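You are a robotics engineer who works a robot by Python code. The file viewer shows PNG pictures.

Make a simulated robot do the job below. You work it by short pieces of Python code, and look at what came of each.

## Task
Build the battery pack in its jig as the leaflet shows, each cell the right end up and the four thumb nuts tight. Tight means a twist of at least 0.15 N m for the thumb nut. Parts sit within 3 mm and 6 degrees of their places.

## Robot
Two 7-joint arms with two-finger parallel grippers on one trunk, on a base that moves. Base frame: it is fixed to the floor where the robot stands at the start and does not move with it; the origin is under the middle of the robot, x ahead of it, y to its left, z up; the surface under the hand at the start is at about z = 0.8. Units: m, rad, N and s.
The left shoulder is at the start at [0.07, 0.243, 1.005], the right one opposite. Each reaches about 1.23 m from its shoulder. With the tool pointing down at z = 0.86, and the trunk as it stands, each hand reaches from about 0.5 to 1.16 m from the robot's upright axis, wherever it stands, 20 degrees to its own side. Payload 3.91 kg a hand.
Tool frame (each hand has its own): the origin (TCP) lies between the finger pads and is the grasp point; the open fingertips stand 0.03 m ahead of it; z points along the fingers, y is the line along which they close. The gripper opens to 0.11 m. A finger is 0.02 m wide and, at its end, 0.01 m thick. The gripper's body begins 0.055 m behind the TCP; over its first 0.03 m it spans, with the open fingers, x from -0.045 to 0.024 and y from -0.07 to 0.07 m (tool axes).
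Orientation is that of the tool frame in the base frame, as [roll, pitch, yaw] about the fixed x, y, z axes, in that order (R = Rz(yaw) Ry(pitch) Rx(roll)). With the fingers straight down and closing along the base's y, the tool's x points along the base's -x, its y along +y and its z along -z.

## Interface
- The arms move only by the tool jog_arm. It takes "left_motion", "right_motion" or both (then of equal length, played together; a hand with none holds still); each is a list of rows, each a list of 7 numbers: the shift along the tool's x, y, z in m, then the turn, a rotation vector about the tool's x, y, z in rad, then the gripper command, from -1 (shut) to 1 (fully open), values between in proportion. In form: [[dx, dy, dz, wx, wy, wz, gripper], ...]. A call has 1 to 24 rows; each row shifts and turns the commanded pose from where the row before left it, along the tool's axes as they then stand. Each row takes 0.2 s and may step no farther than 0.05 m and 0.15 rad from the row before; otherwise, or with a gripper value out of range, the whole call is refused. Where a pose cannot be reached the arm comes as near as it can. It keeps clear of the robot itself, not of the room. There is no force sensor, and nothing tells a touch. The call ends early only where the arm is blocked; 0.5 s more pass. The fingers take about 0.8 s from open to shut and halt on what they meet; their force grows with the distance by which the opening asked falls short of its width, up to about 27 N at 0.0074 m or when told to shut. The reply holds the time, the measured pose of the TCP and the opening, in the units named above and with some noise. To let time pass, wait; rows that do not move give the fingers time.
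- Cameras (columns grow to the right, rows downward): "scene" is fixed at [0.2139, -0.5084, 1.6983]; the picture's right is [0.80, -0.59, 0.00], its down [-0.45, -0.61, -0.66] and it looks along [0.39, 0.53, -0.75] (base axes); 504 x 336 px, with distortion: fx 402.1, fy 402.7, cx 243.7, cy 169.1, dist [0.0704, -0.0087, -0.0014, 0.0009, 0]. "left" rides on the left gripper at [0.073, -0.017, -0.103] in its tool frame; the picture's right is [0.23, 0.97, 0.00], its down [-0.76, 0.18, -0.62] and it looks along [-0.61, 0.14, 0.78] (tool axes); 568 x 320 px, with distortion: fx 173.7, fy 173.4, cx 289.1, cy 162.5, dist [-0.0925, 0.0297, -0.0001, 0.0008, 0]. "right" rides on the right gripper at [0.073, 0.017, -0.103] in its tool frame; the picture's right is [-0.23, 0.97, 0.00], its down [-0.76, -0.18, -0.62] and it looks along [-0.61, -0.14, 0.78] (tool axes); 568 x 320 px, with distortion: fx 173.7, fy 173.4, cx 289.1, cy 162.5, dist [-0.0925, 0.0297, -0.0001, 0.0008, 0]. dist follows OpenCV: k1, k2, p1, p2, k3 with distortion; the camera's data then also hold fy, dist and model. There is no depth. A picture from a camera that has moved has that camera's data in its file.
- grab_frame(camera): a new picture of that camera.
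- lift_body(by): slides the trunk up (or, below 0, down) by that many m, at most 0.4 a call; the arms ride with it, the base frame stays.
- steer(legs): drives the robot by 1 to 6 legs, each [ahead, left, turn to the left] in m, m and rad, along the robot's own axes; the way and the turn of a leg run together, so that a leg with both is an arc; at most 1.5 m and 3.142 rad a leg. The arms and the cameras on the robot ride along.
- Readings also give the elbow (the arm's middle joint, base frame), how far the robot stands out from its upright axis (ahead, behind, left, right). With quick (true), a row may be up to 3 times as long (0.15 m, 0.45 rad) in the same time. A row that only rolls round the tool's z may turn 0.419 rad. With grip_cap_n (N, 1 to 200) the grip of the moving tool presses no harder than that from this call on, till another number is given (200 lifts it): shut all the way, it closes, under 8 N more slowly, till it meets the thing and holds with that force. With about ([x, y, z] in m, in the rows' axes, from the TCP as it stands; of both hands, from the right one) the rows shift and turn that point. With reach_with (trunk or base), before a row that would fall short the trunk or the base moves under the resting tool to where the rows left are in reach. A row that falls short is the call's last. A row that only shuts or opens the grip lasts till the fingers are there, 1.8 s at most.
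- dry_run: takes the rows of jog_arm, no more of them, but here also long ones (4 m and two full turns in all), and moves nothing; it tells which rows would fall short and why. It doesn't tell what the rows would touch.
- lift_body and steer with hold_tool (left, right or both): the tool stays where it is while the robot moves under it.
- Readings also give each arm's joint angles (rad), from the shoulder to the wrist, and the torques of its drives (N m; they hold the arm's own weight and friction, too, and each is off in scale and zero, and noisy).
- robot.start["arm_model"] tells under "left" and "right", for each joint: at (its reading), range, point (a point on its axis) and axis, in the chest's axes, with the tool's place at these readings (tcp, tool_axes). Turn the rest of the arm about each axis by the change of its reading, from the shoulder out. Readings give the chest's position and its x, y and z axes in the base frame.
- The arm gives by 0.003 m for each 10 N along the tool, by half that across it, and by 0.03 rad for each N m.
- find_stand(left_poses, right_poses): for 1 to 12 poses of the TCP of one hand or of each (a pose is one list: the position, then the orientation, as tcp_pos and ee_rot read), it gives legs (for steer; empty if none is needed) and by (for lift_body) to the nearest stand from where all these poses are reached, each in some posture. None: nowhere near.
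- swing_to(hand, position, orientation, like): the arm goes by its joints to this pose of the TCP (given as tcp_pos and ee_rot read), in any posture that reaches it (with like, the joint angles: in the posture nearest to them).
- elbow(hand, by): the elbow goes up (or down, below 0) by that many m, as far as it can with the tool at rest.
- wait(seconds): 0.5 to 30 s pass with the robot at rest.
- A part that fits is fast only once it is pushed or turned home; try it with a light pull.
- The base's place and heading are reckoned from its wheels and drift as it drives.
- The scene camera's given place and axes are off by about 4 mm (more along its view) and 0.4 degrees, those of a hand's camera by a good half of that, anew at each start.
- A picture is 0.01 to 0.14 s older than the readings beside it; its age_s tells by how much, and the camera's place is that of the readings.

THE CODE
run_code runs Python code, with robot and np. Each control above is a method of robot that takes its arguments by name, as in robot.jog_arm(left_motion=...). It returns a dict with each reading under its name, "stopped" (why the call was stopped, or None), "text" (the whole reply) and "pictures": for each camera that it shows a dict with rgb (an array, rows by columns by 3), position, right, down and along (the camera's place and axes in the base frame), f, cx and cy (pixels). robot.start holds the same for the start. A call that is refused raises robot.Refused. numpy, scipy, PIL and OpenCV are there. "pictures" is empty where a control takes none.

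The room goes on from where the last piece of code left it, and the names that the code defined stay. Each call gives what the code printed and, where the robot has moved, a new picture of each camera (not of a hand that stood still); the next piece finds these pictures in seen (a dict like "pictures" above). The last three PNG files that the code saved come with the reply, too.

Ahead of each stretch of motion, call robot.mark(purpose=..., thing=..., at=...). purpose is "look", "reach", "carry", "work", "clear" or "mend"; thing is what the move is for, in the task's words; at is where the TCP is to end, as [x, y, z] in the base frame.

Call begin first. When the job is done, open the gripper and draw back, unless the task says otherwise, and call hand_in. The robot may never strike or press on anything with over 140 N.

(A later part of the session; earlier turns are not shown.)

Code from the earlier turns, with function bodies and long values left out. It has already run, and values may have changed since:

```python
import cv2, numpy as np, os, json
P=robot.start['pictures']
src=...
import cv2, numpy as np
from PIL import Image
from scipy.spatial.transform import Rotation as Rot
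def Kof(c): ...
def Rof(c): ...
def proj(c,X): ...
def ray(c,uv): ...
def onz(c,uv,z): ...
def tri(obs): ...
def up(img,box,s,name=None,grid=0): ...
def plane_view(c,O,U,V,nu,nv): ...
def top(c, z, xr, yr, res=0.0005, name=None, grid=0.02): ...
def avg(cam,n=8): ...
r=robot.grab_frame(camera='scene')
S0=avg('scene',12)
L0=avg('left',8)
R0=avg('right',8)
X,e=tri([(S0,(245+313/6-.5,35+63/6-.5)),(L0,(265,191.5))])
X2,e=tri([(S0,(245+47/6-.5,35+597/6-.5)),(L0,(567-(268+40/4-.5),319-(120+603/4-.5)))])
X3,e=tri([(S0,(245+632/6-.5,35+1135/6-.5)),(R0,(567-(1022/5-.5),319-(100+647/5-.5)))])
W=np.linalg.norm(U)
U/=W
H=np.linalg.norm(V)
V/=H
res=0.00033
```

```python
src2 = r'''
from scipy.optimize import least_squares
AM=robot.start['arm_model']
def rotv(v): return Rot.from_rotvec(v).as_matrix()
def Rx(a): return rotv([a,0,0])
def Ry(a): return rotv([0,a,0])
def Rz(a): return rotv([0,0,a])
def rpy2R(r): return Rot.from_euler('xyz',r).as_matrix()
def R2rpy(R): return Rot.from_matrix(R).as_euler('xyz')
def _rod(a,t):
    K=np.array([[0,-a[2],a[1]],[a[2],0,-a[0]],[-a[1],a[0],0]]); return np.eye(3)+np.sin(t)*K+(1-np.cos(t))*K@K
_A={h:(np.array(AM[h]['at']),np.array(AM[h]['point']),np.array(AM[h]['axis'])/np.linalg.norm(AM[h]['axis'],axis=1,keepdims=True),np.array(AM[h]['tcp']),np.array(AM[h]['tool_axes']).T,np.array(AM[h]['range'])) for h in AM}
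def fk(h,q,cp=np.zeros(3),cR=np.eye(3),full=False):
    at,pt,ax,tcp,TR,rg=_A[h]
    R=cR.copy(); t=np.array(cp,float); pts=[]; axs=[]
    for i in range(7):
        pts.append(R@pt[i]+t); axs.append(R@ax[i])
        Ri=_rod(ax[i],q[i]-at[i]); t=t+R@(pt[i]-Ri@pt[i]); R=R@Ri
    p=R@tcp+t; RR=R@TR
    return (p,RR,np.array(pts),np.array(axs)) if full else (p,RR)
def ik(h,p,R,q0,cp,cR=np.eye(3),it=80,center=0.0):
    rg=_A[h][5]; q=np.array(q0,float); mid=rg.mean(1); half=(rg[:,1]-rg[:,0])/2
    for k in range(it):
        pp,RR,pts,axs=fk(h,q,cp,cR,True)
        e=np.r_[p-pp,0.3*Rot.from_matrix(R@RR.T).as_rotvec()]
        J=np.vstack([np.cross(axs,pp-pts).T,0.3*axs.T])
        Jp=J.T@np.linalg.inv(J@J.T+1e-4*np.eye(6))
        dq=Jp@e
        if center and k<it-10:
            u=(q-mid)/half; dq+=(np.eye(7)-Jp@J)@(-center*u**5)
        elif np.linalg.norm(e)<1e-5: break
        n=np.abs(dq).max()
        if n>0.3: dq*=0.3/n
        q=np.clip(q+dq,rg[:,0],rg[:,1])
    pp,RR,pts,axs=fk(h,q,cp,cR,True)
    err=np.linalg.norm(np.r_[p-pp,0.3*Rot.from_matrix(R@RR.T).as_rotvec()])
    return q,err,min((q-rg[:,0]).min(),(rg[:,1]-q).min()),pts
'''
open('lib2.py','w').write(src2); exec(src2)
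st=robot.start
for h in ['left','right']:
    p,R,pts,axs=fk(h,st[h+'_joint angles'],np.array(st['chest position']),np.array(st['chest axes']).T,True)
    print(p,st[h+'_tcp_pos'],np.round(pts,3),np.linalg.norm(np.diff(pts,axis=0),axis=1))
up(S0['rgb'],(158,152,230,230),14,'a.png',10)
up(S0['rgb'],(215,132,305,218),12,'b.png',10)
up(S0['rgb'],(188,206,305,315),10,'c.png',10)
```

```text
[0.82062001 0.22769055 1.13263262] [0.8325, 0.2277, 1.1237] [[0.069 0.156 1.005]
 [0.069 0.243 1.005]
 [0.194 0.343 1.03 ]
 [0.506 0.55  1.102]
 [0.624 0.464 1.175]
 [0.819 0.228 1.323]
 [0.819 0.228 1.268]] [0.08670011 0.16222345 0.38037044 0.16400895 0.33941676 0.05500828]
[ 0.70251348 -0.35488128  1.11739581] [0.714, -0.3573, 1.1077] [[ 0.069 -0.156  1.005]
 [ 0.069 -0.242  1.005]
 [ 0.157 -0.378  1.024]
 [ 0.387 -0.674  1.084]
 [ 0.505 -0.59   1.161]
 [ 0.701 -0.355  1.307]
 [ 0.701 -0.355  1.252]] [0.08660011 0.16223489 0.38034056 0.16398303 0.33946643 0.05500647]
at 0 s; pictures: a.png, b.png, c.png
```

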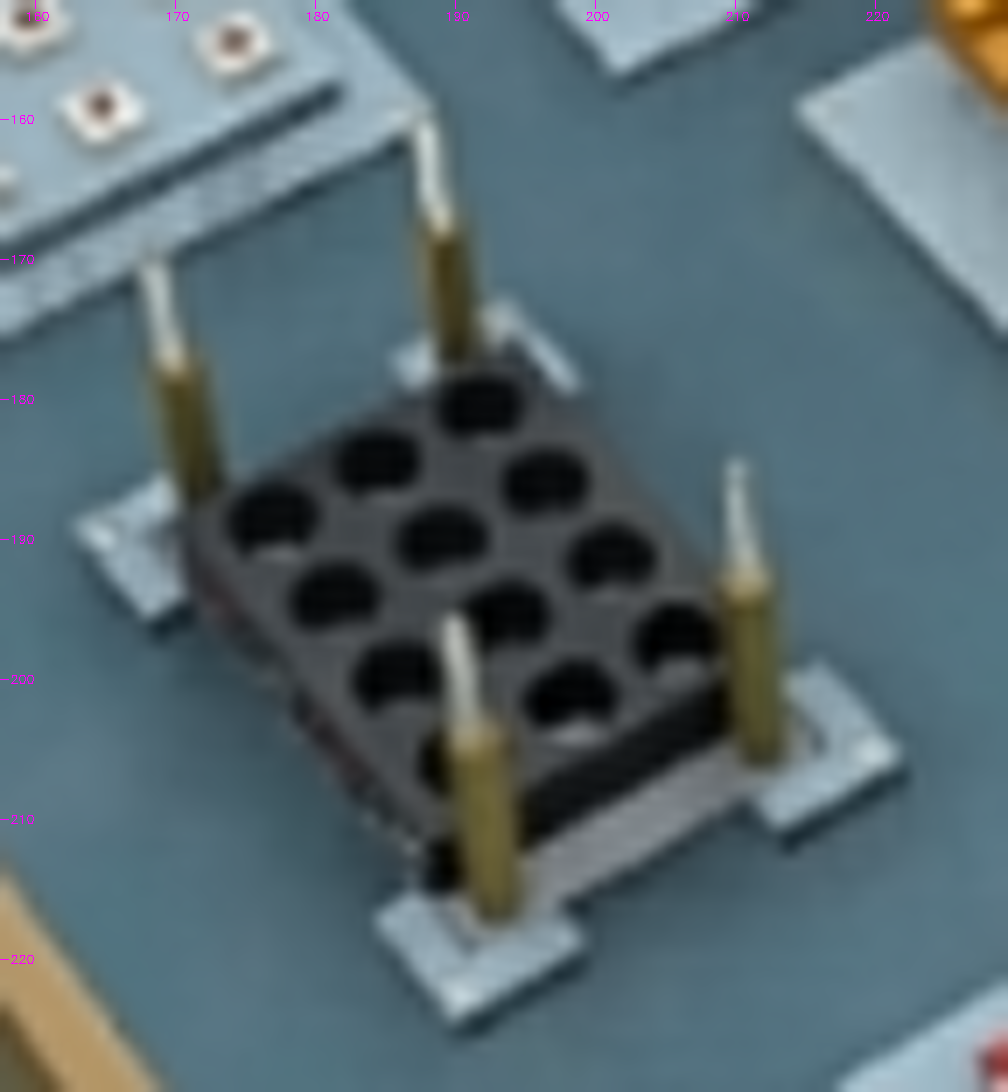

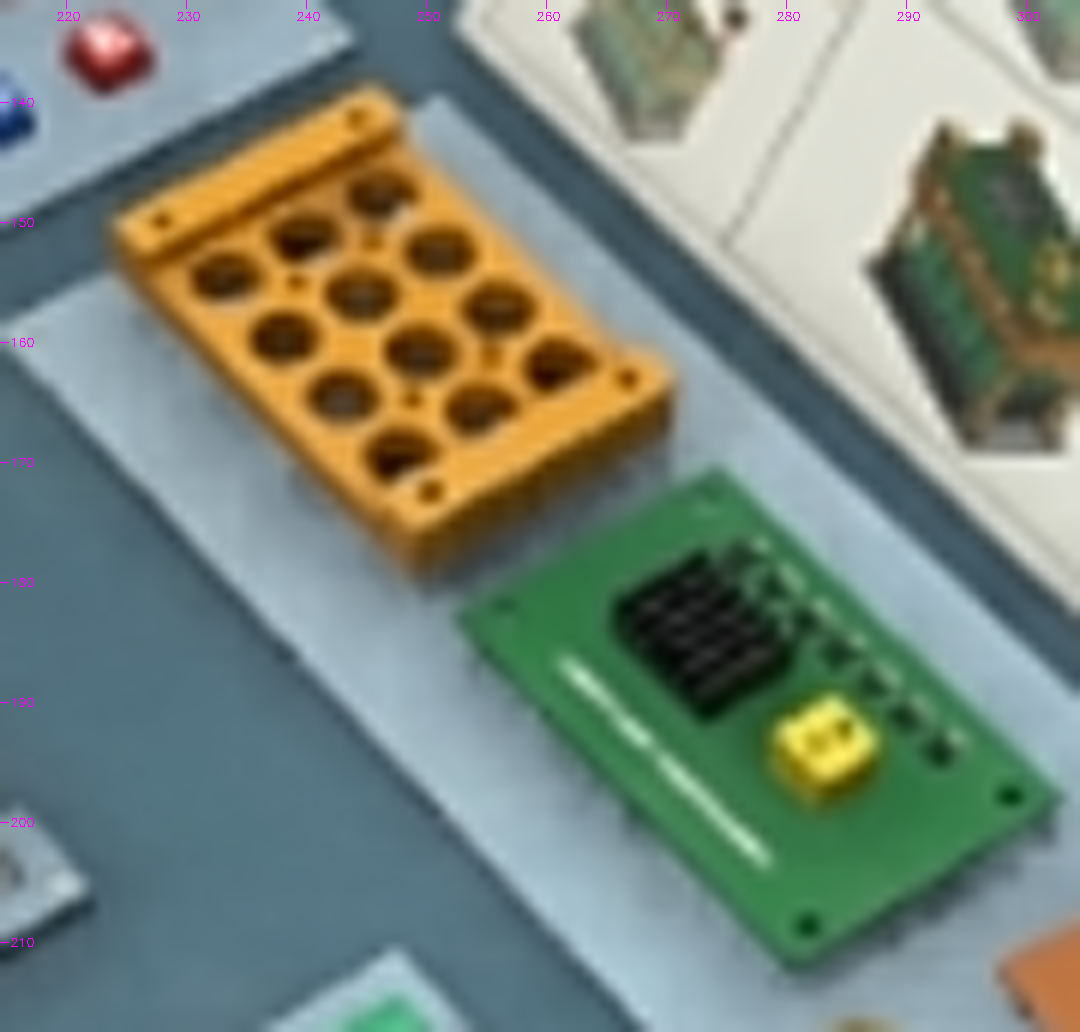

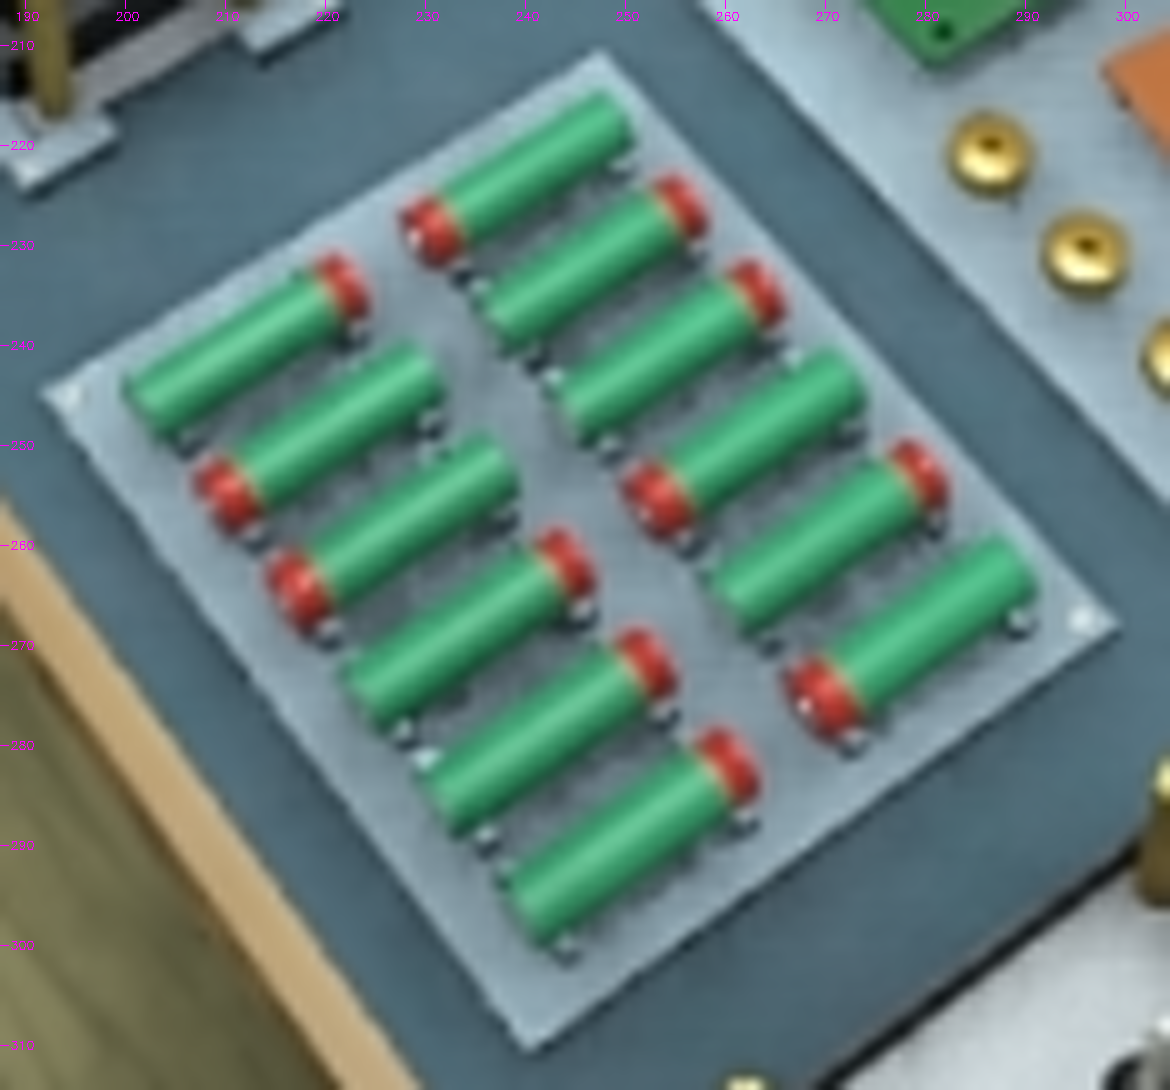

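```python
def px(box,s,p): return (box[0]+p[0]/s-.5,box[1]+p[1]/s-.5)
bx=(158,152)
# table height from tray corners seen by both cameras
print(tri([(S0,px((140,125),5,(1078,566))),(R0,(567-(1110/5-.5),319-(100+667/5-.5)))]))
print(tri([(S0,px((140,125),5,(878,713))),(R0,(567-(1125/5-.5),319-(100+1047/5-.5)))]))
for nm,b,m,t in [('nr',(497,908),(478,735),(452,615)),('fr',(763,752),(745,580),(735,460))]:
    B=onz(S0,px(bx,14,b),0.812)
    zs=np.linspace(0.8,0.95,1501); pts=np.c_[np.full(1501,B[0]),np.full(1501,B[1]),zs]; uv=proj(S0,pts)
    print(nm,B,[zs[np.argmin(np.linalg.norm(uv-px(bx,14,k),axis=1))] for k in (m,t)])
for p in [(152,258),(422,112),(452,615),(735,460)]: print(onz(S0,px(bx,14,p),0.90))
for p in [(272,520),(377,463),(480,407),(335,597),(443,538),(546,482),(400,678),(612,558),(572,697),(680,637)]: print(onz(S0,px(bx,14,p),0.828).round(4))
def toolR(heading,tilt,cam):
    # tool z: tilt from straight down toward heading; cam=+1: tool x (camera side) on top, -1: underneath
    h=np.array([np.cos(heading),np.sin(heading),0]); z=np.sin(tilt)*h+np.array([0,0,-np.cos(tilt)])
    x=cam*(np.cos(tilt)*h+np.array([0,0,np.sin(tilt)])); return np.stack([x,np.cross(z,x),z],1)
d=np.radians
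rng=np.random.default_rng(0)
def best(h,p,R,cp,n=6):
    out=[]
    for k in range(n):
        q0=np.array(st[h+'_joint angles']);
        q0[6]=rng.uniform(-2.5,2.5); q0[4]+=rng.normal()*0.6*(k>0)
        q,e,m,pts=ik(h,np.array(p),R,q0,cp,it=50,center=0.15)
        if e<1e-3: out.append((m,q,pts[3]))
    return max(out,key=lambda a:a[0]) if out else None
for back in [0,0.15]:
  for dz in [0.15,0.3,0.45]:
    cp=np.array([0.02-back,0,1.0+dz]); print('back',back,'dz',dz)
    for nm,p,R in [('pickF near',(0.44,-0.1,0.84),toolR(0,d(45),1)),('pickB near',(0.5,-0.1,0.84),toolR(np.pi,d(45),1)),('pickB far',(0.59,-0.1,0.84),toolR(np.pi,d(45),1))]+[('place %d'%a,(0.5,0.11,0.89),toolR(d(a),d(45),-1)) for a in (0,45,90,135,180)]+[('down',(0.5,0.11,0.9),toolR(0,0,-1))]:
        b=best('right',p,R,cp,3)
        print('  ',nm,None if b is None else (round(b[0],2),b[1].round(2),b[2].round(2)))
```

```text
(array([ 0.768544  , -0.23693234,  0.80641465]), [array([0.68, 0.57]), array([ 0.95, -0.32])])
(array([ 0.62995633, -0.23628174,  0.80616635]), [array([0.36, 0.4 ]), array([ 0.69, -0.28])])
nr [0.46768231 0.06268472 0.812     ] [np.float64(0.8666), np.float64(0.9027)]
fr [0.52825637 0.06315955 0.812     ] [np.float64(0.8662), np.float64(0.9017)]
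[0.46783243 0.17002638 0.9       ]
[0.52790909 0.17201346 0.9       ]
[0.46907135 0.0644156  0.9       ]
[0.52908207 0.06424644 0.9       ]
[0.4759 0.1572 0.828 ]
[0.4999 0.1574 0.828 ]
[0.5239 0.1576 0.828 ]
[0.4761 0.1334 0.828 ]
[0.5006 0.1334 0.828 ]
[0.5243 0.1334 0.828 ]
[0.4761 0.109  0.828 ]
[0.5246 0.1095 0.828 ]
[0.5003 0.0855 0.828 ]
[0.5248 0.0853 0.828 ]
back 0 dz 0.15
   pickF near None
   pickB near (np.float64(0.4), array([ 1.36,  0.73, -1.7 ,  2.06, -1.06,  1.6 , -1.83]), array([ 0.5 , -0.57,  1.06]))
   pickB far None
   place 0 (np.float64(0.16), array([ 1.87,  0.05, -2.09,  2.35, -2.28,  1.56, -0.71]), array([ 0.6 , -0.24,  1.3 ]))
   place 45 None
   place 90 (np.float64(0.2), array([ 1.67,  0.55, -1.98,  2.31, -2.05,  0.49, -2.73]), array([ 0.56, -0.49,  1.19]))
   place 135 (np.float64(0.43), array([ 1.52,  0.51, -1.79,  2.09, -1.03,  0.88,  2.07]), array([ 0.57, -0.47,  1.12]))
   place 180 (np.float64(0.62), array([ 1.61,  0.3 , -1.87,  1.89, -0.81,  1.36,  1.38]), array([ 0.61, -0.37,  1.17]))
   down (np.float64(0.34), array([ 1.64,  0.31, -1.77,  2.17, -1.61,  1.38, -1.28]), array([ 0.61, -0.37,  1.19]))
back 0 dz 0.3
   pickF near None
   pickB near (np.float64(0.46), array([ 1.16,  0.68, -1.74,  1.92, -1.26,  1.55, -1.94]), array([ 0.49, -0.55,  1.12]))
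   pickB far (np.float64(0.41), array([ 1.23,  0.61, -1.75,  1.72, -1.2 ,  1.6 , -2.07]), array([ 0.52, -0.52,  1.14]))
   place 0 (np.float64(0.3), array([ 1.6 ,  0.02, -2.25,  2.22, -2.54,  1.61, -0.68]), array([ 0.62, -0.22,  1.3 ]))
   place 45 None
   place 90 (np.float64(0.33), array([ 1.46,  0.5 , -2.09,  2.18, -2.38,  0.42, -2.63]), array([ 0.57, -0.47,  1.23]))
   place 135 (np.float64(0.55), array([ 1.03,  0.52, -1.53,  1.97, -1.4 ,  1.1 ,  2.06]), array([ 0.5 , -0.48,  1.06]))
   place 180 (np.float64(0.59), array([ 1.29,  0.31, -1.8 ,  1.78, -1.1 ,  1.42,  1.38]), array([ 0.59, -0.37,  1.15]))
   down (np.float64(0.42), array([ 1.37,  0.31, -1.83,  2.09, -1.89,  1.39, -1.3 ]), array([ 0.59, -0.37,  1.19]))
back 0 dz 0.45
   pickF near None
   pickB near None
   pickB far (np.float64(0.45), array([ 1.03,  0.53, -1.73,  1.49, -1.35,  1.56, -2.2 ]), array([ 0.5 , -0.48,  1.2 ]))
   place 0 (np.float64(0.1), array([ 1.35,  0.01, -2.36,  2.01, -2.76,  1.57, -0.7 ]), array([ 0.6 , -0.22,  1.31]))
   place 45 None
   place 90 (np.float64(0.54), array([ 0.12,  0.34, -0.79,  1.97, -2.29,  1.2 ,  2.41]), array([ 0.18, -0.4 ,  0.94]))
   place 135 (np.float64(0.74), array([ 0.91,  0.47, -1.62,  1.77, -1.46,  1.01,  1.86]), array([ 0.47, -0.45,  1.15]))
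   place 180 (np.float64(0.56), array([ 1.06,  0.27, -1.78,  1.59, -1.29,  1.44,  1.27]), array([ 0.54, -0.35,  1.19]))
   down (np.float64(0.59), array([ 1.14,  0.3 , -1.88,  1.92, -2.11,  1.33, -1.39]), array([ 0.56, -0.37,  1.23]))
back 0.15 dz 0.15
   pickF near (np.float64(0.09), array([ 1.35,  0.77, -1.81,  2.42, -2.74,  1.56,  1.75]), array([ 0.33, -0.59,  1.06]))
   pickB near (np.float64(0.31), array([ 1.46,  0.61, -1.77,  1.71, -0.99,  1.7 , -2.06]), array([ 0.39, -0.52,  1.1 ]))
   pickB far (np.float64(0.22), array([ 1.48,  0.51, -1.78,  1.46, -0.98,  1.78, -2.2 ]), array([ 0.42, -0.47,  1.1 ]))
   place 0 (np.float64(0.39), array([ 1.73,  0.24, -2.  ,  2.12, -2.38,  1.47, -1.08]), array([ 0.46, -0.34,  1.23]))
   place 45 (np.float64(0.35), array([ 1.42,  0.53, -1.69,  2.17, -2.47,  1.02, -2.05]), array([ 0.41, -0.48,  1.08]))
   place 90 (np.float64(0.1), array([ 1.16,  0.57, -1.36,  2.01, -1.71,  0.93,  2.9 ]), array([ 0.37, -0.5 ,  0.97]))
   place 135 (np.float64(0.76), array([ 1.38,  0.47, -1.59,  1.75, -1.01,  1.17,  1.9 ]), array([ 0.42, -0.45,  1.06]))
   place 180 (np.float64(0.43), array([ 1.58,  0.25, -1.84,  1.54, -0.8 ,  1.58,  1.18]), array([ 0.46, -0.34,  1.15]))
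   down (np.float64(0.61), array([ 1.62,  0.33, -1.75,  1.88, -1.57,  1.4 , -1.59]), array([ 0.45, -0.38,  1.18]))
back 0.15 dz 0.3
   pickF near None
   pickB near (np.float64(0.37), array([ 1.26,  0.55, -1.77,  1.57, -1.16,  1.64, -2.16]), array([ 0.39, -0.5 ,  1.15]))
   pickB far (np.float64(0.29), array([ 1.29,  0.45, -1.77,  1.31, -1.14,  1.72, -2.3 ]), array([ 0.41, -0.44,  1.16]))
   place 0 (np.float64(0.26), array([ 1.53,  0.2 , -2.12,  2.  , -2.6 ,  1.43, -1.01]), array([ 0.47, -0.32,  1.27]))
   place 45 (np.float64(0.16), array([ 1.12,  0.52, -1.67,  2.04, -2.71,  0.96, -2.12]), array([ 0.37, -0.48,  1.09]))
   place 90 (np.float64(0.29), array([ 0.83,  0.52, -1.23,  1.89, -1.88,  0.95,  2.71]), array([ 0.3 , -0.48,  0.99]))
   place 135 (np.float64(0.84), array([ 1.19,  0.44, -1.6 ,  1.64, -1.15,  1.14,  1.78]), array([ 0.4 , -0.44,  1.12]))
   place 180 (np.float64(0.43), array([ 1.34,  0.23, -1.79,  1.43, -1.02,  1.58,  1.14]), array([ 0.45, -0.33,  1.17]))
   down (np.float64(0.66), array([ 1.4 ,  0.31, -1.79,  1.81, -1.79,  1.35, -1.6 ]), array([ 0.45, -0.37,  1.21]))
back 0.15 dz 0.45
   pickF near None
   pickB near (np.float64(0.4), array([ 1.06,  0.47, -1.73,  1.34, -1.32,  1.6 , -2.29]), array([ 0.37, -0.45,  1.21]))
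   pickB far (np.float64(0.33), array([ 1.1 ,  0.34, -1.74,  1.05, -1.28,  1.68, -2.45]), array([ 0.39, -0.39,  1.21]))
   place 0 (np.float64(0.08), array([ 1.33,  0.15, -2.21,  1.8 , -2.78,  1.35, -0.97]), array([ 0.45, -0.29,  1.31]))
   place 45 None
   place 90 (np.float64(0.51), array([ 0.67,  0.47, -1.23,  1.69, -1.91,  0.85,  2.5 ]), array([ 0.25, -0.46,  1.07]))
   place 135 (np.float64(0.77), array([ 0.98,  0.37, -1.55,  1.44, -1.28,  1.15,  1.63]), array([ 0.36, -0.4 ,  1.17]))
   place 180 (np.float64(0.44), array([ 1.14,  0.17, -1.78,  1.22, -1.18,  1.56,  1.01]), array([ 0.42, -0.3 ,  1.22]))
   down (np.float64(0.69), array([ 1.18,  0.28, -1.8 ,  1.65, -1.98,  1.28, -1.67]), array([ 0.42, -0.36,  1.25]))
at 0 s; pictures: none, as the robot has not moved
```

```python
def toolcam(c,r,h):
    # camera expressed in tool frame
    R=rpy2R(r[h+'_ee_rot']); p=np.array(r[h+'_tcp_pos']); o=dict(c)
    o['position']=R.T@(c['position']-p)
    for k in ['right','down','along']: o[k]=R.T@c[k]
    return o
Rt=toolcam(R0,st,'right'); Lt=toolcam(L0,st,'left')
print({k:Rt[k].round(4) for k in ['position','right','down','along']})
print({k:Lt[k].round(4) for k in ['position','right','down','along']})
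def draw(c,box,s,segs,name=None,col=(255,0,0),im=None,grid=20):
    if im is None: im=up(c['rgb'],box,s,None,grid)
    for seg in segs:
        seg=np.asarray(seg,float)
        if seg.ndim==1:
            u=(proj(c,seg)-box[:2]+0.5)*s-0.5
            if np.abs(u).max()<5000: cv2.circle(im,(int(round(u[0])),int(round(u[1]))),2,col,-1)
            continue
        pts=np.concatenate([np.linspace(seg[i],seg[i+1],6 if len(seg)<10 else 2) for i in range(len(seg)-1)])
        u=(proj(c,pts)-box[:2]+0.5)*s-0.5
        if np.abs(u).max()<20000: cv2.polylines(im,[np.round(u*16).astype(np.int32)],False,col,1,cv2.LINE_AA,4)
    if name: Image.fromarray(im).save(name)
    return im
def boxsegs(lo,hi):
    x0,y0,z0=lo;x1,y1,z1=hi
    return [[(x0,y0,z),(x1,y0,z),(x1,y1,z),(x0,y1,z),(x0,y0,z)] for z in (z0,z1)]+[[(x,y,z0),(x,y,z1)] for x in (x0,x1) for y in (y0,y1)]
fs=boxsegs((-.01,.055,-.03),(.01,.065,.03))+boxsegs((-.01,-.065,-.03),(.01,-.055,.03))
a=draw(Rt,(345,95,465,205),5,fs); b=draw(Rt,(160,115,280,225),5,fs)
g=lambda im:(255*(im/255.)**0.6).astype(np.uint8)
a2=up(R0['rgb'],(345,95,465,205),5); b2=up(R0['rgb'],(160,115,280,225),5)
Image.fromarray(np.vstack([np.hstack([g(b),g(a)]),np.hstack([g(b2),g(a2)])])).save('a.png')
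a=draw(Lt,(320,125,440,235),5,fs); b=draw(Lt,(120,95,240,205),5,fs)
a2=up(L0['rgb'],(320,125,440,235),5); b2=up(L0['rgb'],(120,95,240,205),5)
Image.fromarray(np.vstack([np.hstack([g(b),g(a)]),np.hstack([g(b2),g(a2)])])).save('b.png')
im=up(S0['rgb'],(230,0,310,70),8); im2=up(S0['rgb'],(375,140,455,210),8)
Image.fromarray(np.hstack([g(im),g(im2)])).save('c.png')
```

```text
{'position': array([ 0.0739,  0.0173, -0.1049]), 'right': array([-2.266e-01,  9.740e-01,  1.000e-04]), 'down': array([-0.7608, -0.177 , -0.6244]), 'along': array([-0.6082, -0.1414,  0.7812])}
{'position': array([ 0.0727, -0.018 , -0.1026]), 'right': array([0.2262, 0.974 , 0.001 ]), 'down': array([-0.7597,  0.177 , -0.6257]), 'along': array([-0.6096,  0.1407,  0.78  ])}
at 0 s; pictures: a.png, b.png, c.png
```

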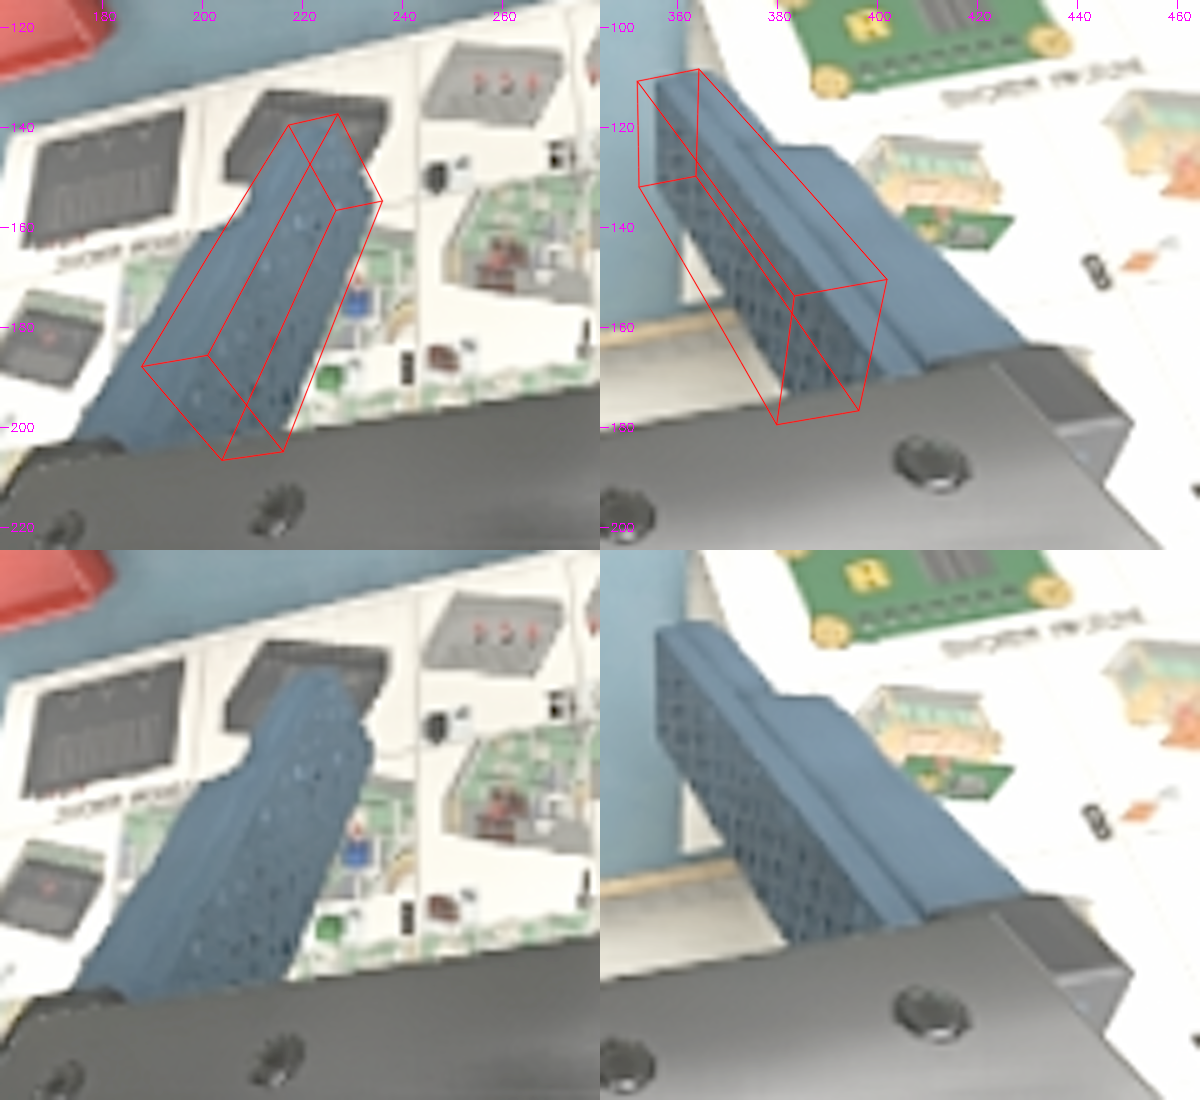

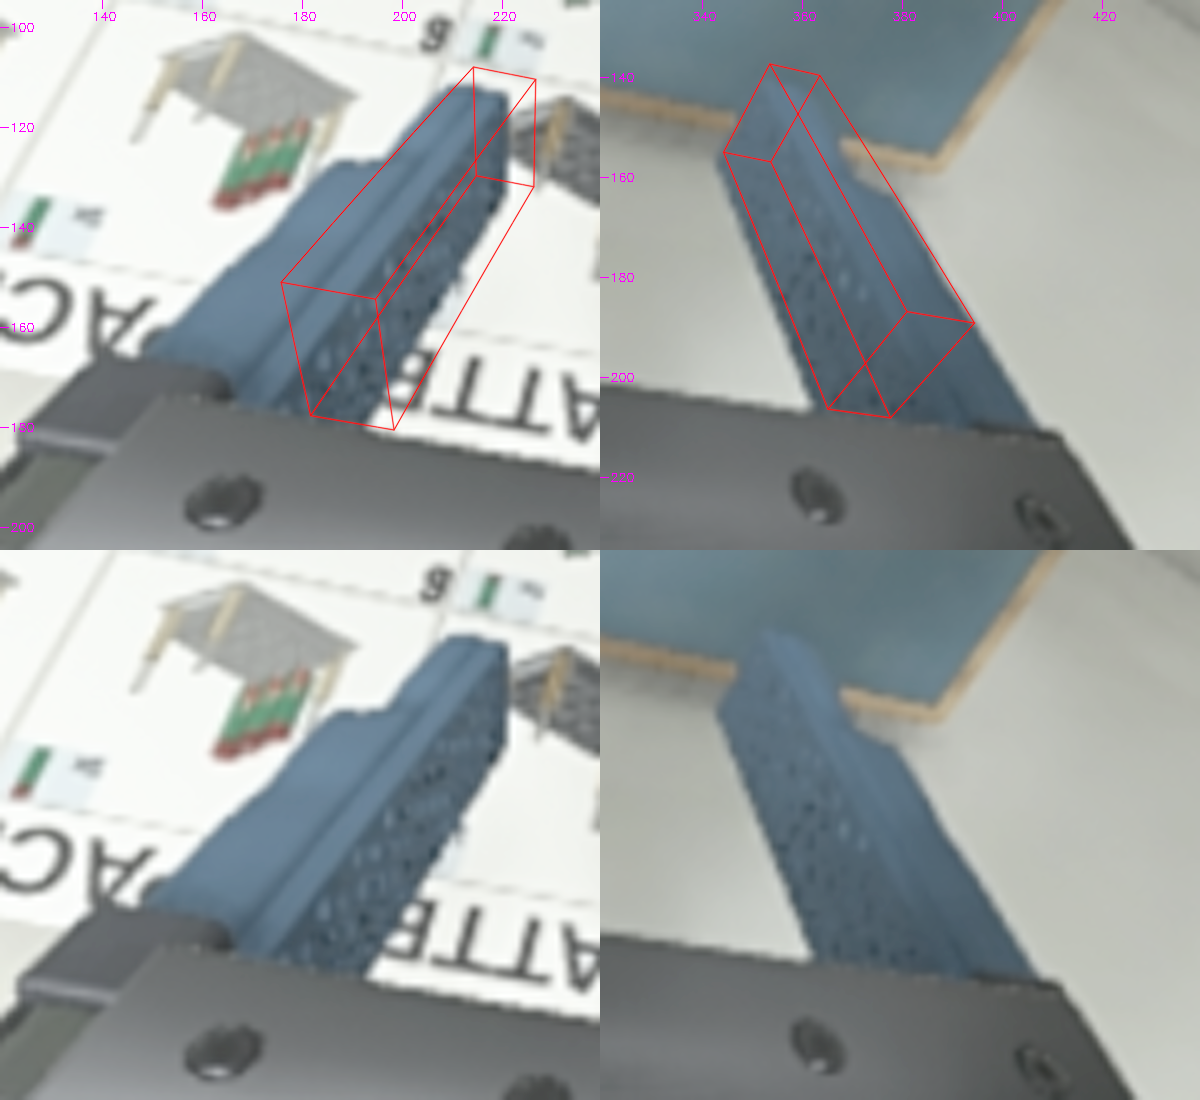

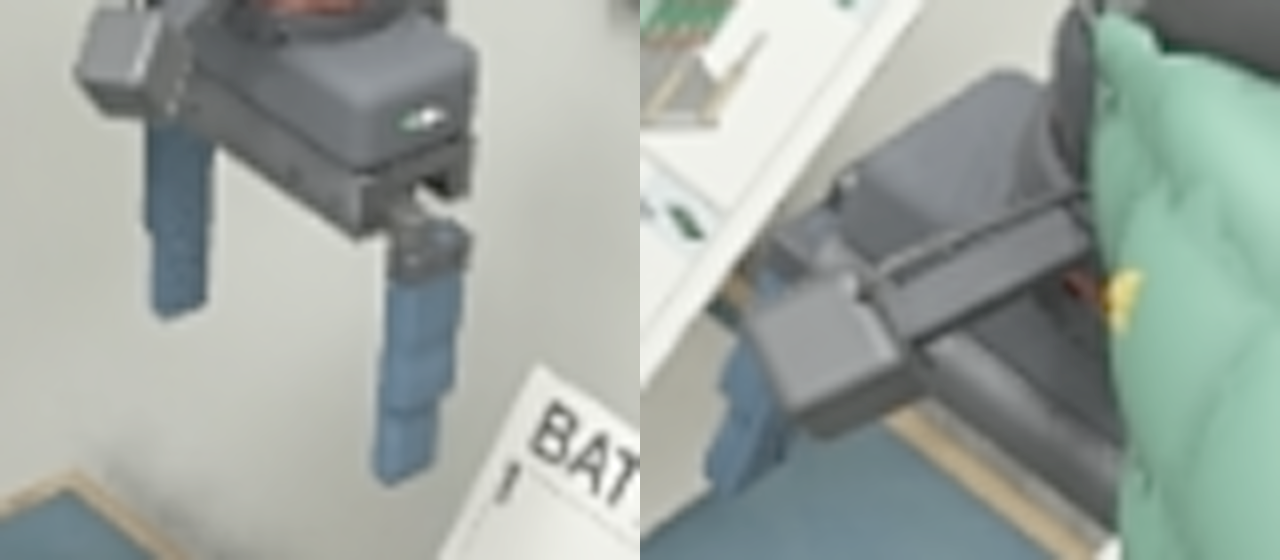

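```python
poses=[('pickB near',(0.52,-0.02,0.85),toolR(np.pi,d(42),-1)),('pickB far',(0.60,-0.185,0.85),toolR(np.pi,d(42),-1)),('pickF far',(0.51,-0.06,0.85),toolR(0,d(42),-1)),('pickF near',(0.43,-0.15,0.85),toolR(0,d(42),-1))]+[('place %d'%a,(0.5,0.11,0.9),toolR(d(a),d(48),1)) for a in (45,72,108,135)]+[('down%d'%a,(0.5,0.06,0.92),toolR(d(a),0,1)) for a in (0,90,180)]+[('holder',(0.70,0.13,0.86),toolR(d(90),0,1))]
def best(h,p,R,cp):
    out=[]
    for j7 in (-1.5,0,1.5):
        q0=np.array([1.3,0.45,-1.7,1.9,-1.7,1.3,j7])
        q,e,m,pts=ik(h,np.array(p),R,q0,cp,it=40,center=0.15)
        if e<1e-3: out.append((m,q,pts[3]))
    return max(out,key=lambda a:a[0]) if out else None
for back,dz in [(0,0.25),(0,0.38),(0.12,0.25),(0.12,0.38)]:
    cp=np.array([0.02-back,0,1.0+dz]); print('back',back,'dz',dz)
    for nm,p,R in poses:
        b=best('right',p,R,cp)
        print('  ',nm,None if b is None else (float(round(b[0],2)),b[1].round(2).tolist(),b[2].round(2).tolist()))
print(robot.find_stand(right_poses=[list(p)+list(R2rpy(R)) for n,p,R in poses]))
```

```text
back 0 dz 0.25
   pickB near (0.52, [1.3, 0.55, -1.78, 1.91, -1.17, 1.49, 1.3], [0.54, -0.49, 1.12])
   pickB far (0.4, [1.37, 0.76, -1.82, 1.81, -1.17, 1.61, 1.01], [0.49, -0.59, 1.16])
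   pickF far (0.07, [1.48, 0.52, -2.21, 2.42, -2.8, 1.58, -0.98], [0.56, -0.48, 1.19])
   pickF near None
   place 45 None
   place 72 (0.2, [0.94, 0.61, -1.49, 2.31, -2.49, 0.92, 0.48], [0.46, -0.52, 0.99])
   place 108 (0.36, [1.18, 0.61, -1.64, 2.16, -1.64, 0.72, -0.49], [0.51, -0.52, 1.08])
   place 135 (0.5, [1.11, 0.53, -1.52, 2.01, -1.29, 1.08, -1.07], [0.52, -0.48, 1.04])
   down0 (0.31, [1.37, 0.43, -1.7, 2.21, -1.83, 1.5, 1.8], [0.58, -0.43, 1.15])
   down90 (0.31, [1.45, 0.42, -1.78, 2.21, -1.8, 1.43, 0.25], [0.59, -0.43, 1.19])
   down180 (0.31, [1.49, 0.41, -1.82, 2.21, -1.79, 1.39, -1.31], [0.59, -0.42, 1.21])
   holder (0.66, [1.42, 0.26, -1.78, 1.68, -1.73, 1.34, -0.12], [0.61, -0.35, 1.17])
back 0 dz 0.38
   pickB near (0.55, [1.12, 0.5, -1.78, 1.75, -1.33, 1.46, 1.21], [0.52, -0.47, 1.17])
   pickB far (0.46, [1.18, 0.7, -1.8, 1.66, -1.3, 1.55, 0.92], [0.48, -0.56, 1.21])
   pickF far None
   pickF near None
   place 45 None
   place 72 (0.31, [0.48, 0.56, -1.22, 2.15, -2.55, 0.91, 0.09], [0.32, -0.5, 0.97])
   place 108 (0.51, [1.07, 0.58, -1.75, 2.01, -1.68, 0.61, -0.64], [0.49, -0.51, 1.15])
   place 135 (0.64, [0.99, 0.5, -1.6, 1.87, -1.36, 1.02, -1.22], [0.49, -0.47, 1.11])
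   down0 (0.42, [1.13, 0.43, -1.72, 2.1, -2.07, 1.49, 1.71], [0.54, -0.44, 1.17])
   down90 (0.42, [1.23, 0.42, -1.82, 2.1, -2.03, 1.41, 0.19], [0.56, -0.43, 1.21])
   down180 (0.42, [1.28, 0.4, -1.87, 2.1, -2.01, 1.36, -1.36], [0.57, -0.42, 1.23])
   holder (0.64, [1.21, 0.24, -1.76, 1.55, -1.91, 1.3, -0.18], [0.58, -0.33, 1.19])
back 0.12 dz 0.25
   pickB near (0.44, [1.37, 0.47, -1.8, 1.63, -1.09, 1.57, 1.11], [0.45, -0.45, 1.15])
   pickB far (0.33, [1.42, 0.62, -1.86, 1.5, -1.1, 1.68, 0.83], [0.41, -0.53, 1.18])
   pickF far (0.13, [1.44, 0.61, -2.04, 2.22, -2.74, 1.41, -1.23], [0.42, -0.52, 1.18])
   pickF near None
   place 45 (0.15, [0.97, 0.54, -1.44, 2.17, -2.72, 1.11, 0.89], [0.36, -0.49, 0.99])
   place 72 (0.42, [1.1, 0.6, -1.53, 2.09, -2.25, 0.75, 0.33], [0.38, -0.52, 1.05])
   place 108 (0.6, [1.16, 0.57, -1.53, 1.91, -1.41, 0.84, -0.77], [0.4, -0.5, 1.07])
   place 135 (0.76, [1.14, 0.47, -1.47, 1.75, -1.17, 1.2, -1.25], [0.42, -0.46, 1.05])
   down0 (0.54, [1.41, 0.43, -1.68, 1.98, -1.77, 1.47, 1.56], [0.46, -0.44, 1.17])
   down90 (0.54, [1.49, 0.42, -1.77, 1.98, -1.72, 1.38, 0.01], [0.47, -0.43, 1.21])
   down180 (0.54, [1.5, 0.42, -1.78, 1.98, -1.72, 1.38, -1.56], [0.47, -0.43, 1.21])
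   holder (0.6, [1.39, 0.2, -1.71, 1.37, -1.7, 1.37, -0.37], [0.49, -0.31, 1.16])
back 0.12 dz 0.38
   pickB near (0.47, [1.19, 0.41, -1.79, 1.47, -1.23, 1.54, 1.02], [0.43, -0.43, 1.19])
   pickB far (0.38, [1.24, 0.56, -1.82, 1.34, -1.23, 1.62, 0.74], [0.41, -0.5, 1.22])
   pickF far None
   pickF near None
   place 45 None
   place 72 (0.54, [0.71, 0.55, -1.3, 1.95, -2.32, 0.78, 0.03], [0.28, -0.49, 1.03])
   place 108 (0.74, [1.04, 0.53, -1.6, 1.77, -1.43, 0.75, -0.93], [0.38, -0.48, 1.14])
   place 135 (0.84, [1.01, 0.44, -1.51, 1.61, -1.24, 1.16, -1.4], [0.39, -0.44, 1.12])
   down0 (0.64, [1.26, 0.41, -1.76, 1.88, -1.94, 1.37, 1.53], [0.45, -0.42, 1.22])
   down90 (0.64, [1.27, 0.41, -1.77, 1.88, -1.93, 1.36, -0.04], [0.45, -0.42, 1.23])
   down180 (0.64, [1.31, 0.4, -1.82, 1.88, -1.91, 1.32, -1.6], [0.45, -0.42, 1.24])
   holder (0.55, [1.23, 0.15, -1.72, 1.23, -1.83, 1.28, -0.43], [0.47, -0.29, 1.2])
{'stopped': None, 'text': 'legs: []\nby: 0.3', 'legs': [], 'by': 0.3, 'pictures': {}}
at 0 s; pictures: scene
```

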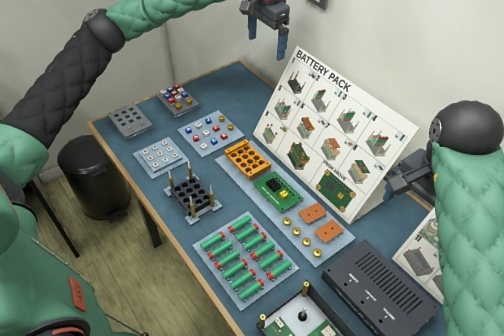

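```python
im=plane_view(S0,[0.461,0.19,0.84],[0,-0.00015,0],[0,0,-0.00015],1000,300)
Image.fromarray((255*(im/255.)**0.55).astype(np.uint8)).save('a.png')
robot.mark(purpose='reach',thing='cells',at=[0.574,-0.357,1.108])
r=robot.steer(legs=[[-0.14,0,0]]); print(r['text'])
R1=avg('right',4); L1=avg('left',4); r1=r
r=robot.lift_body(by=0.28,hold_tool='right'); print(r['text'])
R2=avg('right',4); L2=avg('left',4); S2=avg('scene',8); r2=r
```

```text
time_s: 1.7
left_tcp_pos: [0.6906, 0.228, 1.1246]
left_ee_rot: [3.139, -0.001, -3.141]
left_grip_width: 0.1099
left_joint angles: [1.761, 0.668, -1.246, 1.496, 1.691, -2.014, 0.878]
left_joint torques: [41.02, -2.71, 19.92, -1.43, -0.2, -0.05, -0.21]
left_elbow: [0.3669, 0.5506, 1.0977]
right_tcp_pos: [0.5737, -0.3573, 1.1112]
right_ee_rot: [3.138, -0.001, -3.141]
right_grip_width: 0.11
right_joint angles: [1.777, 0.99, -1.251, 1.791, -1.34, 2.014, -2.271]
right_joint torques: [35.88, -6.44, 16.88, -3.74, 0.1, 0.06, -0.06]
right_elbow: [0.2443, -0.6738, 1.081]
trunk travel left (down, up): [-0.45, 0.49]
robot x, y, heading: [-0.1381, -0.0013, 0.003]
stands out: [0.897, 0.27, 0.644, 0.769]
chest position: [-0.13, -0.002, 1.0036]
chest axes: [[1.0, -0.0002, -0.0088], [0.0002, 1.0, 0.0011], [0.0088, -0.0011, 1.0]]
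time_s: 6.5
left_tcp_pos: [0.6933, 0.2263, 1.4028]
left_ee_rot: [3.139, -0.003, -3.141]
left_grip_width: 0.1099
left_joint angles: [1.763, 0.67, -1.246, 1.499, 1.695, -2.018, 0.881]
left_joint torques: [42.93, -3.23, 21.77, -0.91, -0.09, -0.26, -0.15]
left_elbow: [0.3659, 0.5475, 1.3792]
right_tcp_pos: [0.5742, -0.3564, 1.1082]
right_ee_rot: [3.138, -0.003, -3.141]
right_grip_width: 0.11
right_joint angles: [1.47, 1.098, -1.398, 1.96, -1.588, 1.66, -2.285]
right_joint torques: [35.24, 3.61, 19.44, -0.4, 0.26, 0.23, 0.0]
right_elbow: [0.2065, -0.7065, 1.2598]
trunk travel left (down, up): [-0.73, 0.21]
robot x, y, heading: [-0.1376, -0.0013, 0.003]
stands out: [0.899, 0.27, 0.644, 0.797]
chest position: [-0.1267, -0.0013, 1.2817]
chest axes: [[1.0, -0.0001, -0.0099], [0.0001, 1.0, 0.0012], [0.0099, -0.0012, 1.0]]
at 7 s; pictures: scene, right, left, a.png
```

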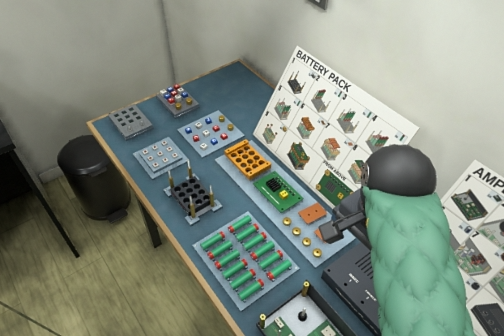

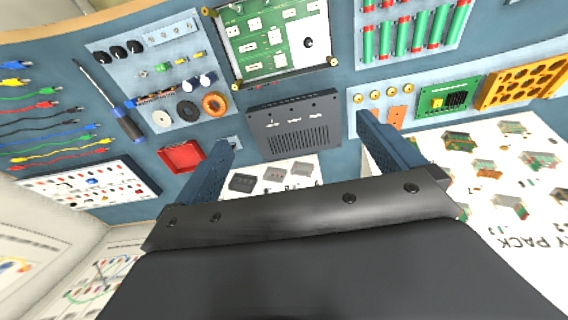

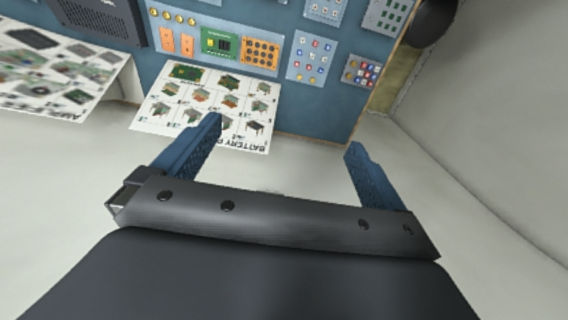

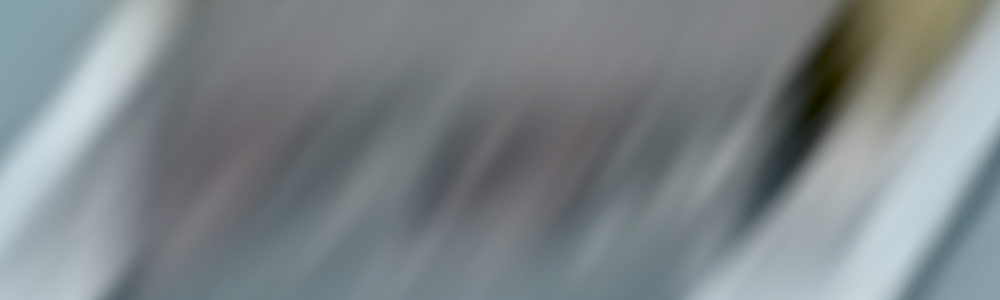

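```python
src3 = r'''
from scipy.spatial.transform import Slerp
from scipy.interpolate import CubicSpline, PchipInterpolator
import pickle
def toolR(heading,tilt,cam):
    h=np.array([np.cos(heading),np.sin(heading),0]); z=np.sin(tilt)*h+np.array([0,0,-np.cos(tilt)])
    x=cam*(np.cos(tilt)*h+np.array([0,0,np.sin(tilt)])); return np.stack([x,np.cross(z,x),z],1)
def gval(w): return float(np.clip(w/0.055-1,-1,1))
def meas(r,h='right'): return np.array(r[h+'_tcp_pos']),rpy2R(r[h+'_ee_rot'])
def mkrows(poses,gs,p,R):
    rows=[]
    for (pp,RR),g in zip(poses,gs):
        rows.append(list(map(float,R.T@(pp-p)))+list(map(float,Rot.from_matrix(R.T@RR).as_rotvec()))+[float(g)]); p,R=pp,RR
    return rows
def path(p0,R0,wps,v=0.04,w=0.135,ease=True,nmin=1):
    # wps: list of (p,R); smooth path through them, in rows
    P=np.array([p0]+[np.array(a[0],float) for a in wps]); Rs=Rot.from_matrix([R0]+[a[1] for a in wps])
    seg=np.array([max(np.linalg.norm(P[i+1]-P[i])/v,(Rs[i].inv()*Rs[i+1]).magnitude()/w,1e-3) for i in range(len(wps))])
    T=np.r_[0,np.cumsum(seg)]
    f=PchipInterpolator(T,P) if len(wps)>1 else (lambda t:P[0]+np.outer(np.atleast_1d(t)/T[-1],P[1]-P[0]))
    sl=Slerp(T,Rs)
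    tt=np.linspace(0,T[-1],400); PP=f(tt); RR=sl(tt)
    ds=np.maximum(np.linalg.norm(np.diff(PP,axis=0),axis=1)/v,(RR[:-1].inv()*RR[1:]).magnitude()/w)+1e-9
    s=np.r_[0,np.cumsum(ds)]; L=s[-1]
    if ease and L>2.0:
        n=max(int(np.ceil(L+1.0)),nmin); wts=np.ones(n); wts[0]=0.55; wts[-1]=0.45
    else:
        n=max(int(np.ceil(L-1e-6)),nmin); wts=np.ones(n)
    u=np.cumsum(wts)/wts.sum()*L
    t=np.clip(np.interp(u,s,tt),0,T[-1]); t[-1]=T[-1]
    return list(zip(f(t),sl(t).as_matrix()))
class Hand:
    def __init__(s,name,p,R,g): s.n=name; s.p=np.array(p,float); s.R=R; s.g=g; s.log=[]
    def run(s,poses,g=None,gs=None,show=True,**kw):
        if gs is None:
            gs=[s.g if g is None else g]*len(poses)
        r=None
        for k in range(0,len(poses),24):
            ps=poses[k:k+24]; gg=gs[k:k+24]
            rows=mkrows(ps,gg,s.p,s.R)
            r=robot.jog_arm(**{s.n+'_motion':rows},**kw)
            s.p,s.R=ps[-1]; s.g=gg[-1]; s.r=r
            pm,Rm=meas(r,s.n); s.log.append((s.p.copy(),s.R.copy(),pm,Rm,r['time_s']))
            if r['stopped']:
                print('STOPPED',r['text']); raise RuntimeError('stopped')
        if show: s.show()
        return r
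    def show(s):
        r=s.r; pm,Rm=meas(r,s.n)
        print('t %.1f'%r['time_s'],'cmd',s.p.round(4),'err mm',((pm-s.p)*1e3).round(1),'mrad',(Rot.from_matrix(Rm@s.R.T).as_rotvec()*1e3).round(0),'w',r[s.n+'_grip_width'],'q',np.round(r[s.n+'_joint angles'],2).tolist(),'elb z',r[s.n+'_elbow'][2])
    def plan(s,wps,**kw): return path(s.p,s.R,wps,**kw)
    def go(s,wps,g=None,v=0.04,w=0.135,ease=True,nmin=1,**kw):
        return s.run(path(s.p,s.R,wps,v,w,ease,nmin),g,**kw)
    def grip(s,g,**kw): return s.run([(s.p,s.R)],g,**kw)
    def dry(s,poses):
        if len(poses)>24: poses=[poses[i] for i in np.linspace(0,len(poses)-1,24).round().astype(int)]
        return robot.dry_run(**{s.n+'_motion':mkrows(poses,[s.g]*len(poses),s.p,s.R)})['text']
VIEWS={}
def view(name,n=3):
    c=avg('right',n); c.pop('fs'); c['r']={k:v for k,v in H.r.items() if k!='pictures'}; c['cmd']=(H.p.copy(),H.R.copy()); VIEWS[name]=c; return c
'''
open('lib3.py','w').write(src3); exec(src3)
H=Hand('right',[0.574,-0.357,1.1085],rpy2R([3.139,-0.0025,-3.141]),1.0); H.r=r2
A=(np.array([0.52,-0.13,0.97]),toolR(d(90),d(33),1))
pl=H.plan([A]); print(len(pl)); print(H.dry(pl))
robot.mark(purpose='reach',thing='first cell',at=list(A[0]))
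r=H.run(pl,gs=list(np.linspace(1,gval(0.06),len(pl))))
print(r['text'])
VA=view('A')
up(VA['rgb'],(100,0,480,220),3,'a.png',20)
```

```text
14
every row is in reach
t 9.8 cmd [ 0.52 -0.13  0.97] err mm [-0.1  0.4  0.2] mrad [-5. -6.  1.] w 0.06 q [1.19, 0.95, -1.4, 2.07, -1.56, 1.03, -0.55] elb z 1.1586
time_s: 9.8
left_tcp_pos: [0.6933, 0.2258, 1.4039]
left_ee_rot: [3.14, -0.003, -3.141]
left_grip_width: 0.1099
left_joint angles: [1.763, 0.67, -1.244, 1.499, 1.696, -2.018, 0.883]
left_joint torques: [42.42, -3.3, 20.54, -2.34, -0.09, -0.19, -0.22]
left_elbow: [0.3641, 0.5507, 1.3839]
right_tcp_pos: [0.5199, -0.1296, 0.9702]
right_ee_rot: [3.135, -0.571, 1.575]
right_grip_width: 0.06
right_joint angles: [1.187, 0.953, -1.405, 2.07, -1.562, 1.035, -0.553]
right_joint torques: [35.68, 8.98, 18.88, 3.63, 0.43, -0.26, 0.0]
right_elbow: [0.2513, -0.6597, 1.1586]
right joints allow a turn about the tool's z of: [3.491, -2.443]
trunk travel left (down, up): [-0.73, 0.21]
robot x, y, heading: [-0.1376, -0.0013, 0.003]
stands out: [0.899, 0.27, 0.645, 0.747]
chest position: [-0.1262, -0.0008, 1.2816]
chest axes: [[1.0, -0.0001, -0.0099], [0.0001, 1.0, 0.0005], [0.0099, -0.0005, 1.0]]
at 10 s; pictures: scene, right, a.png
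```

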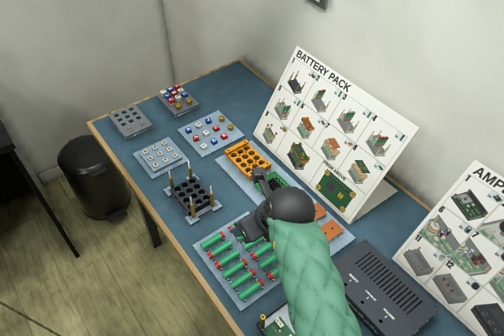

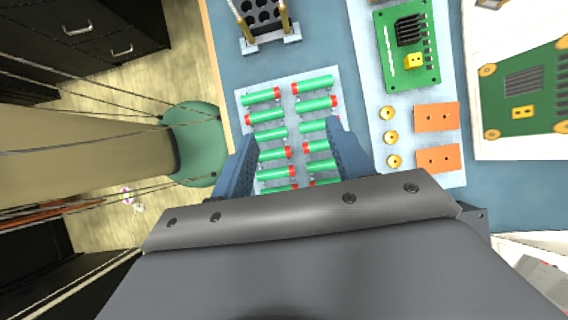

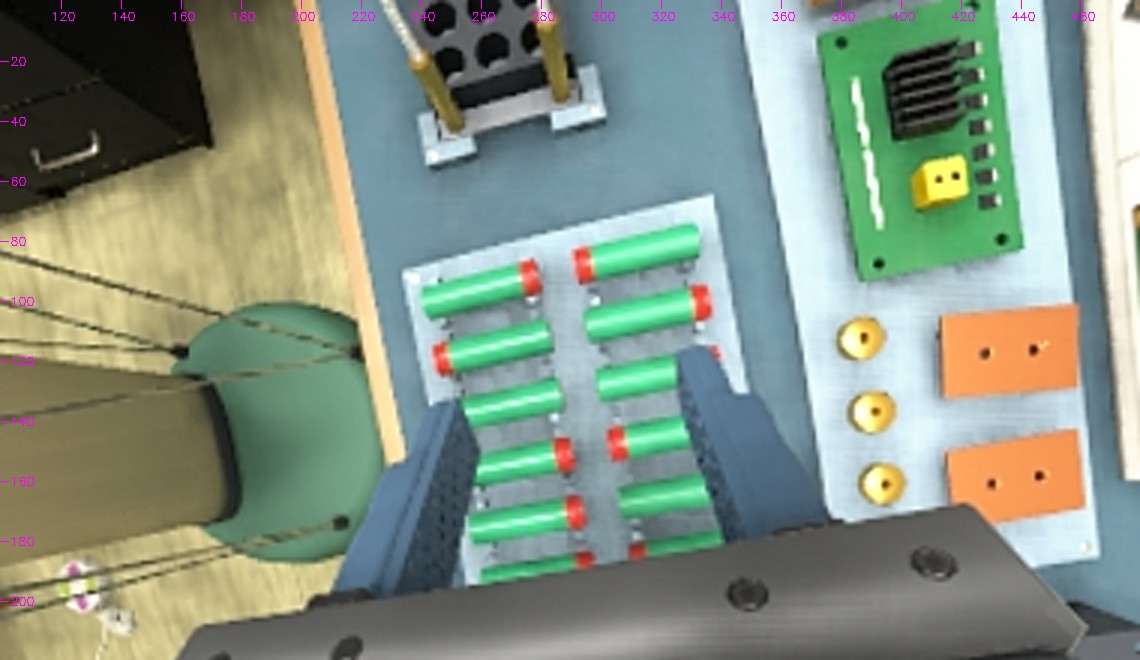

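```python
top(VA,0.815,(0.42,0.62),(-0.22,0.02),0.00025,'a.png',0.02)
B=(np.array([0.535,-0.025,0.895]),toolR(d(180),d(35),-1))
pl=H.plan([B]); print(len(pl)); print(H.dry(pl))
robot.mark(purpose='reach',thing='first cell',at=list(B[0]))
r=H.run(pl,gs=list(np.linspace(H.g,gval(0.024),len(pl))))
VB=view('B')
up(VB['rgb'][::-1,::-1],(60,110,500,320),3,'b.png',20)
```

```text
15
every row is in reach
t 14.3 cmd [ 0.535 -0.025  0.895] err mm [-0.6 -1.7  1.1] mrad [-5.  0. -0.] w 0.0238 q [1.29, 0.49, -1.61, 1.63, -1.28, 1.67, 1.15] elb z 1.148
at 14 s; pictures: scene, right, a.png, b.png
```

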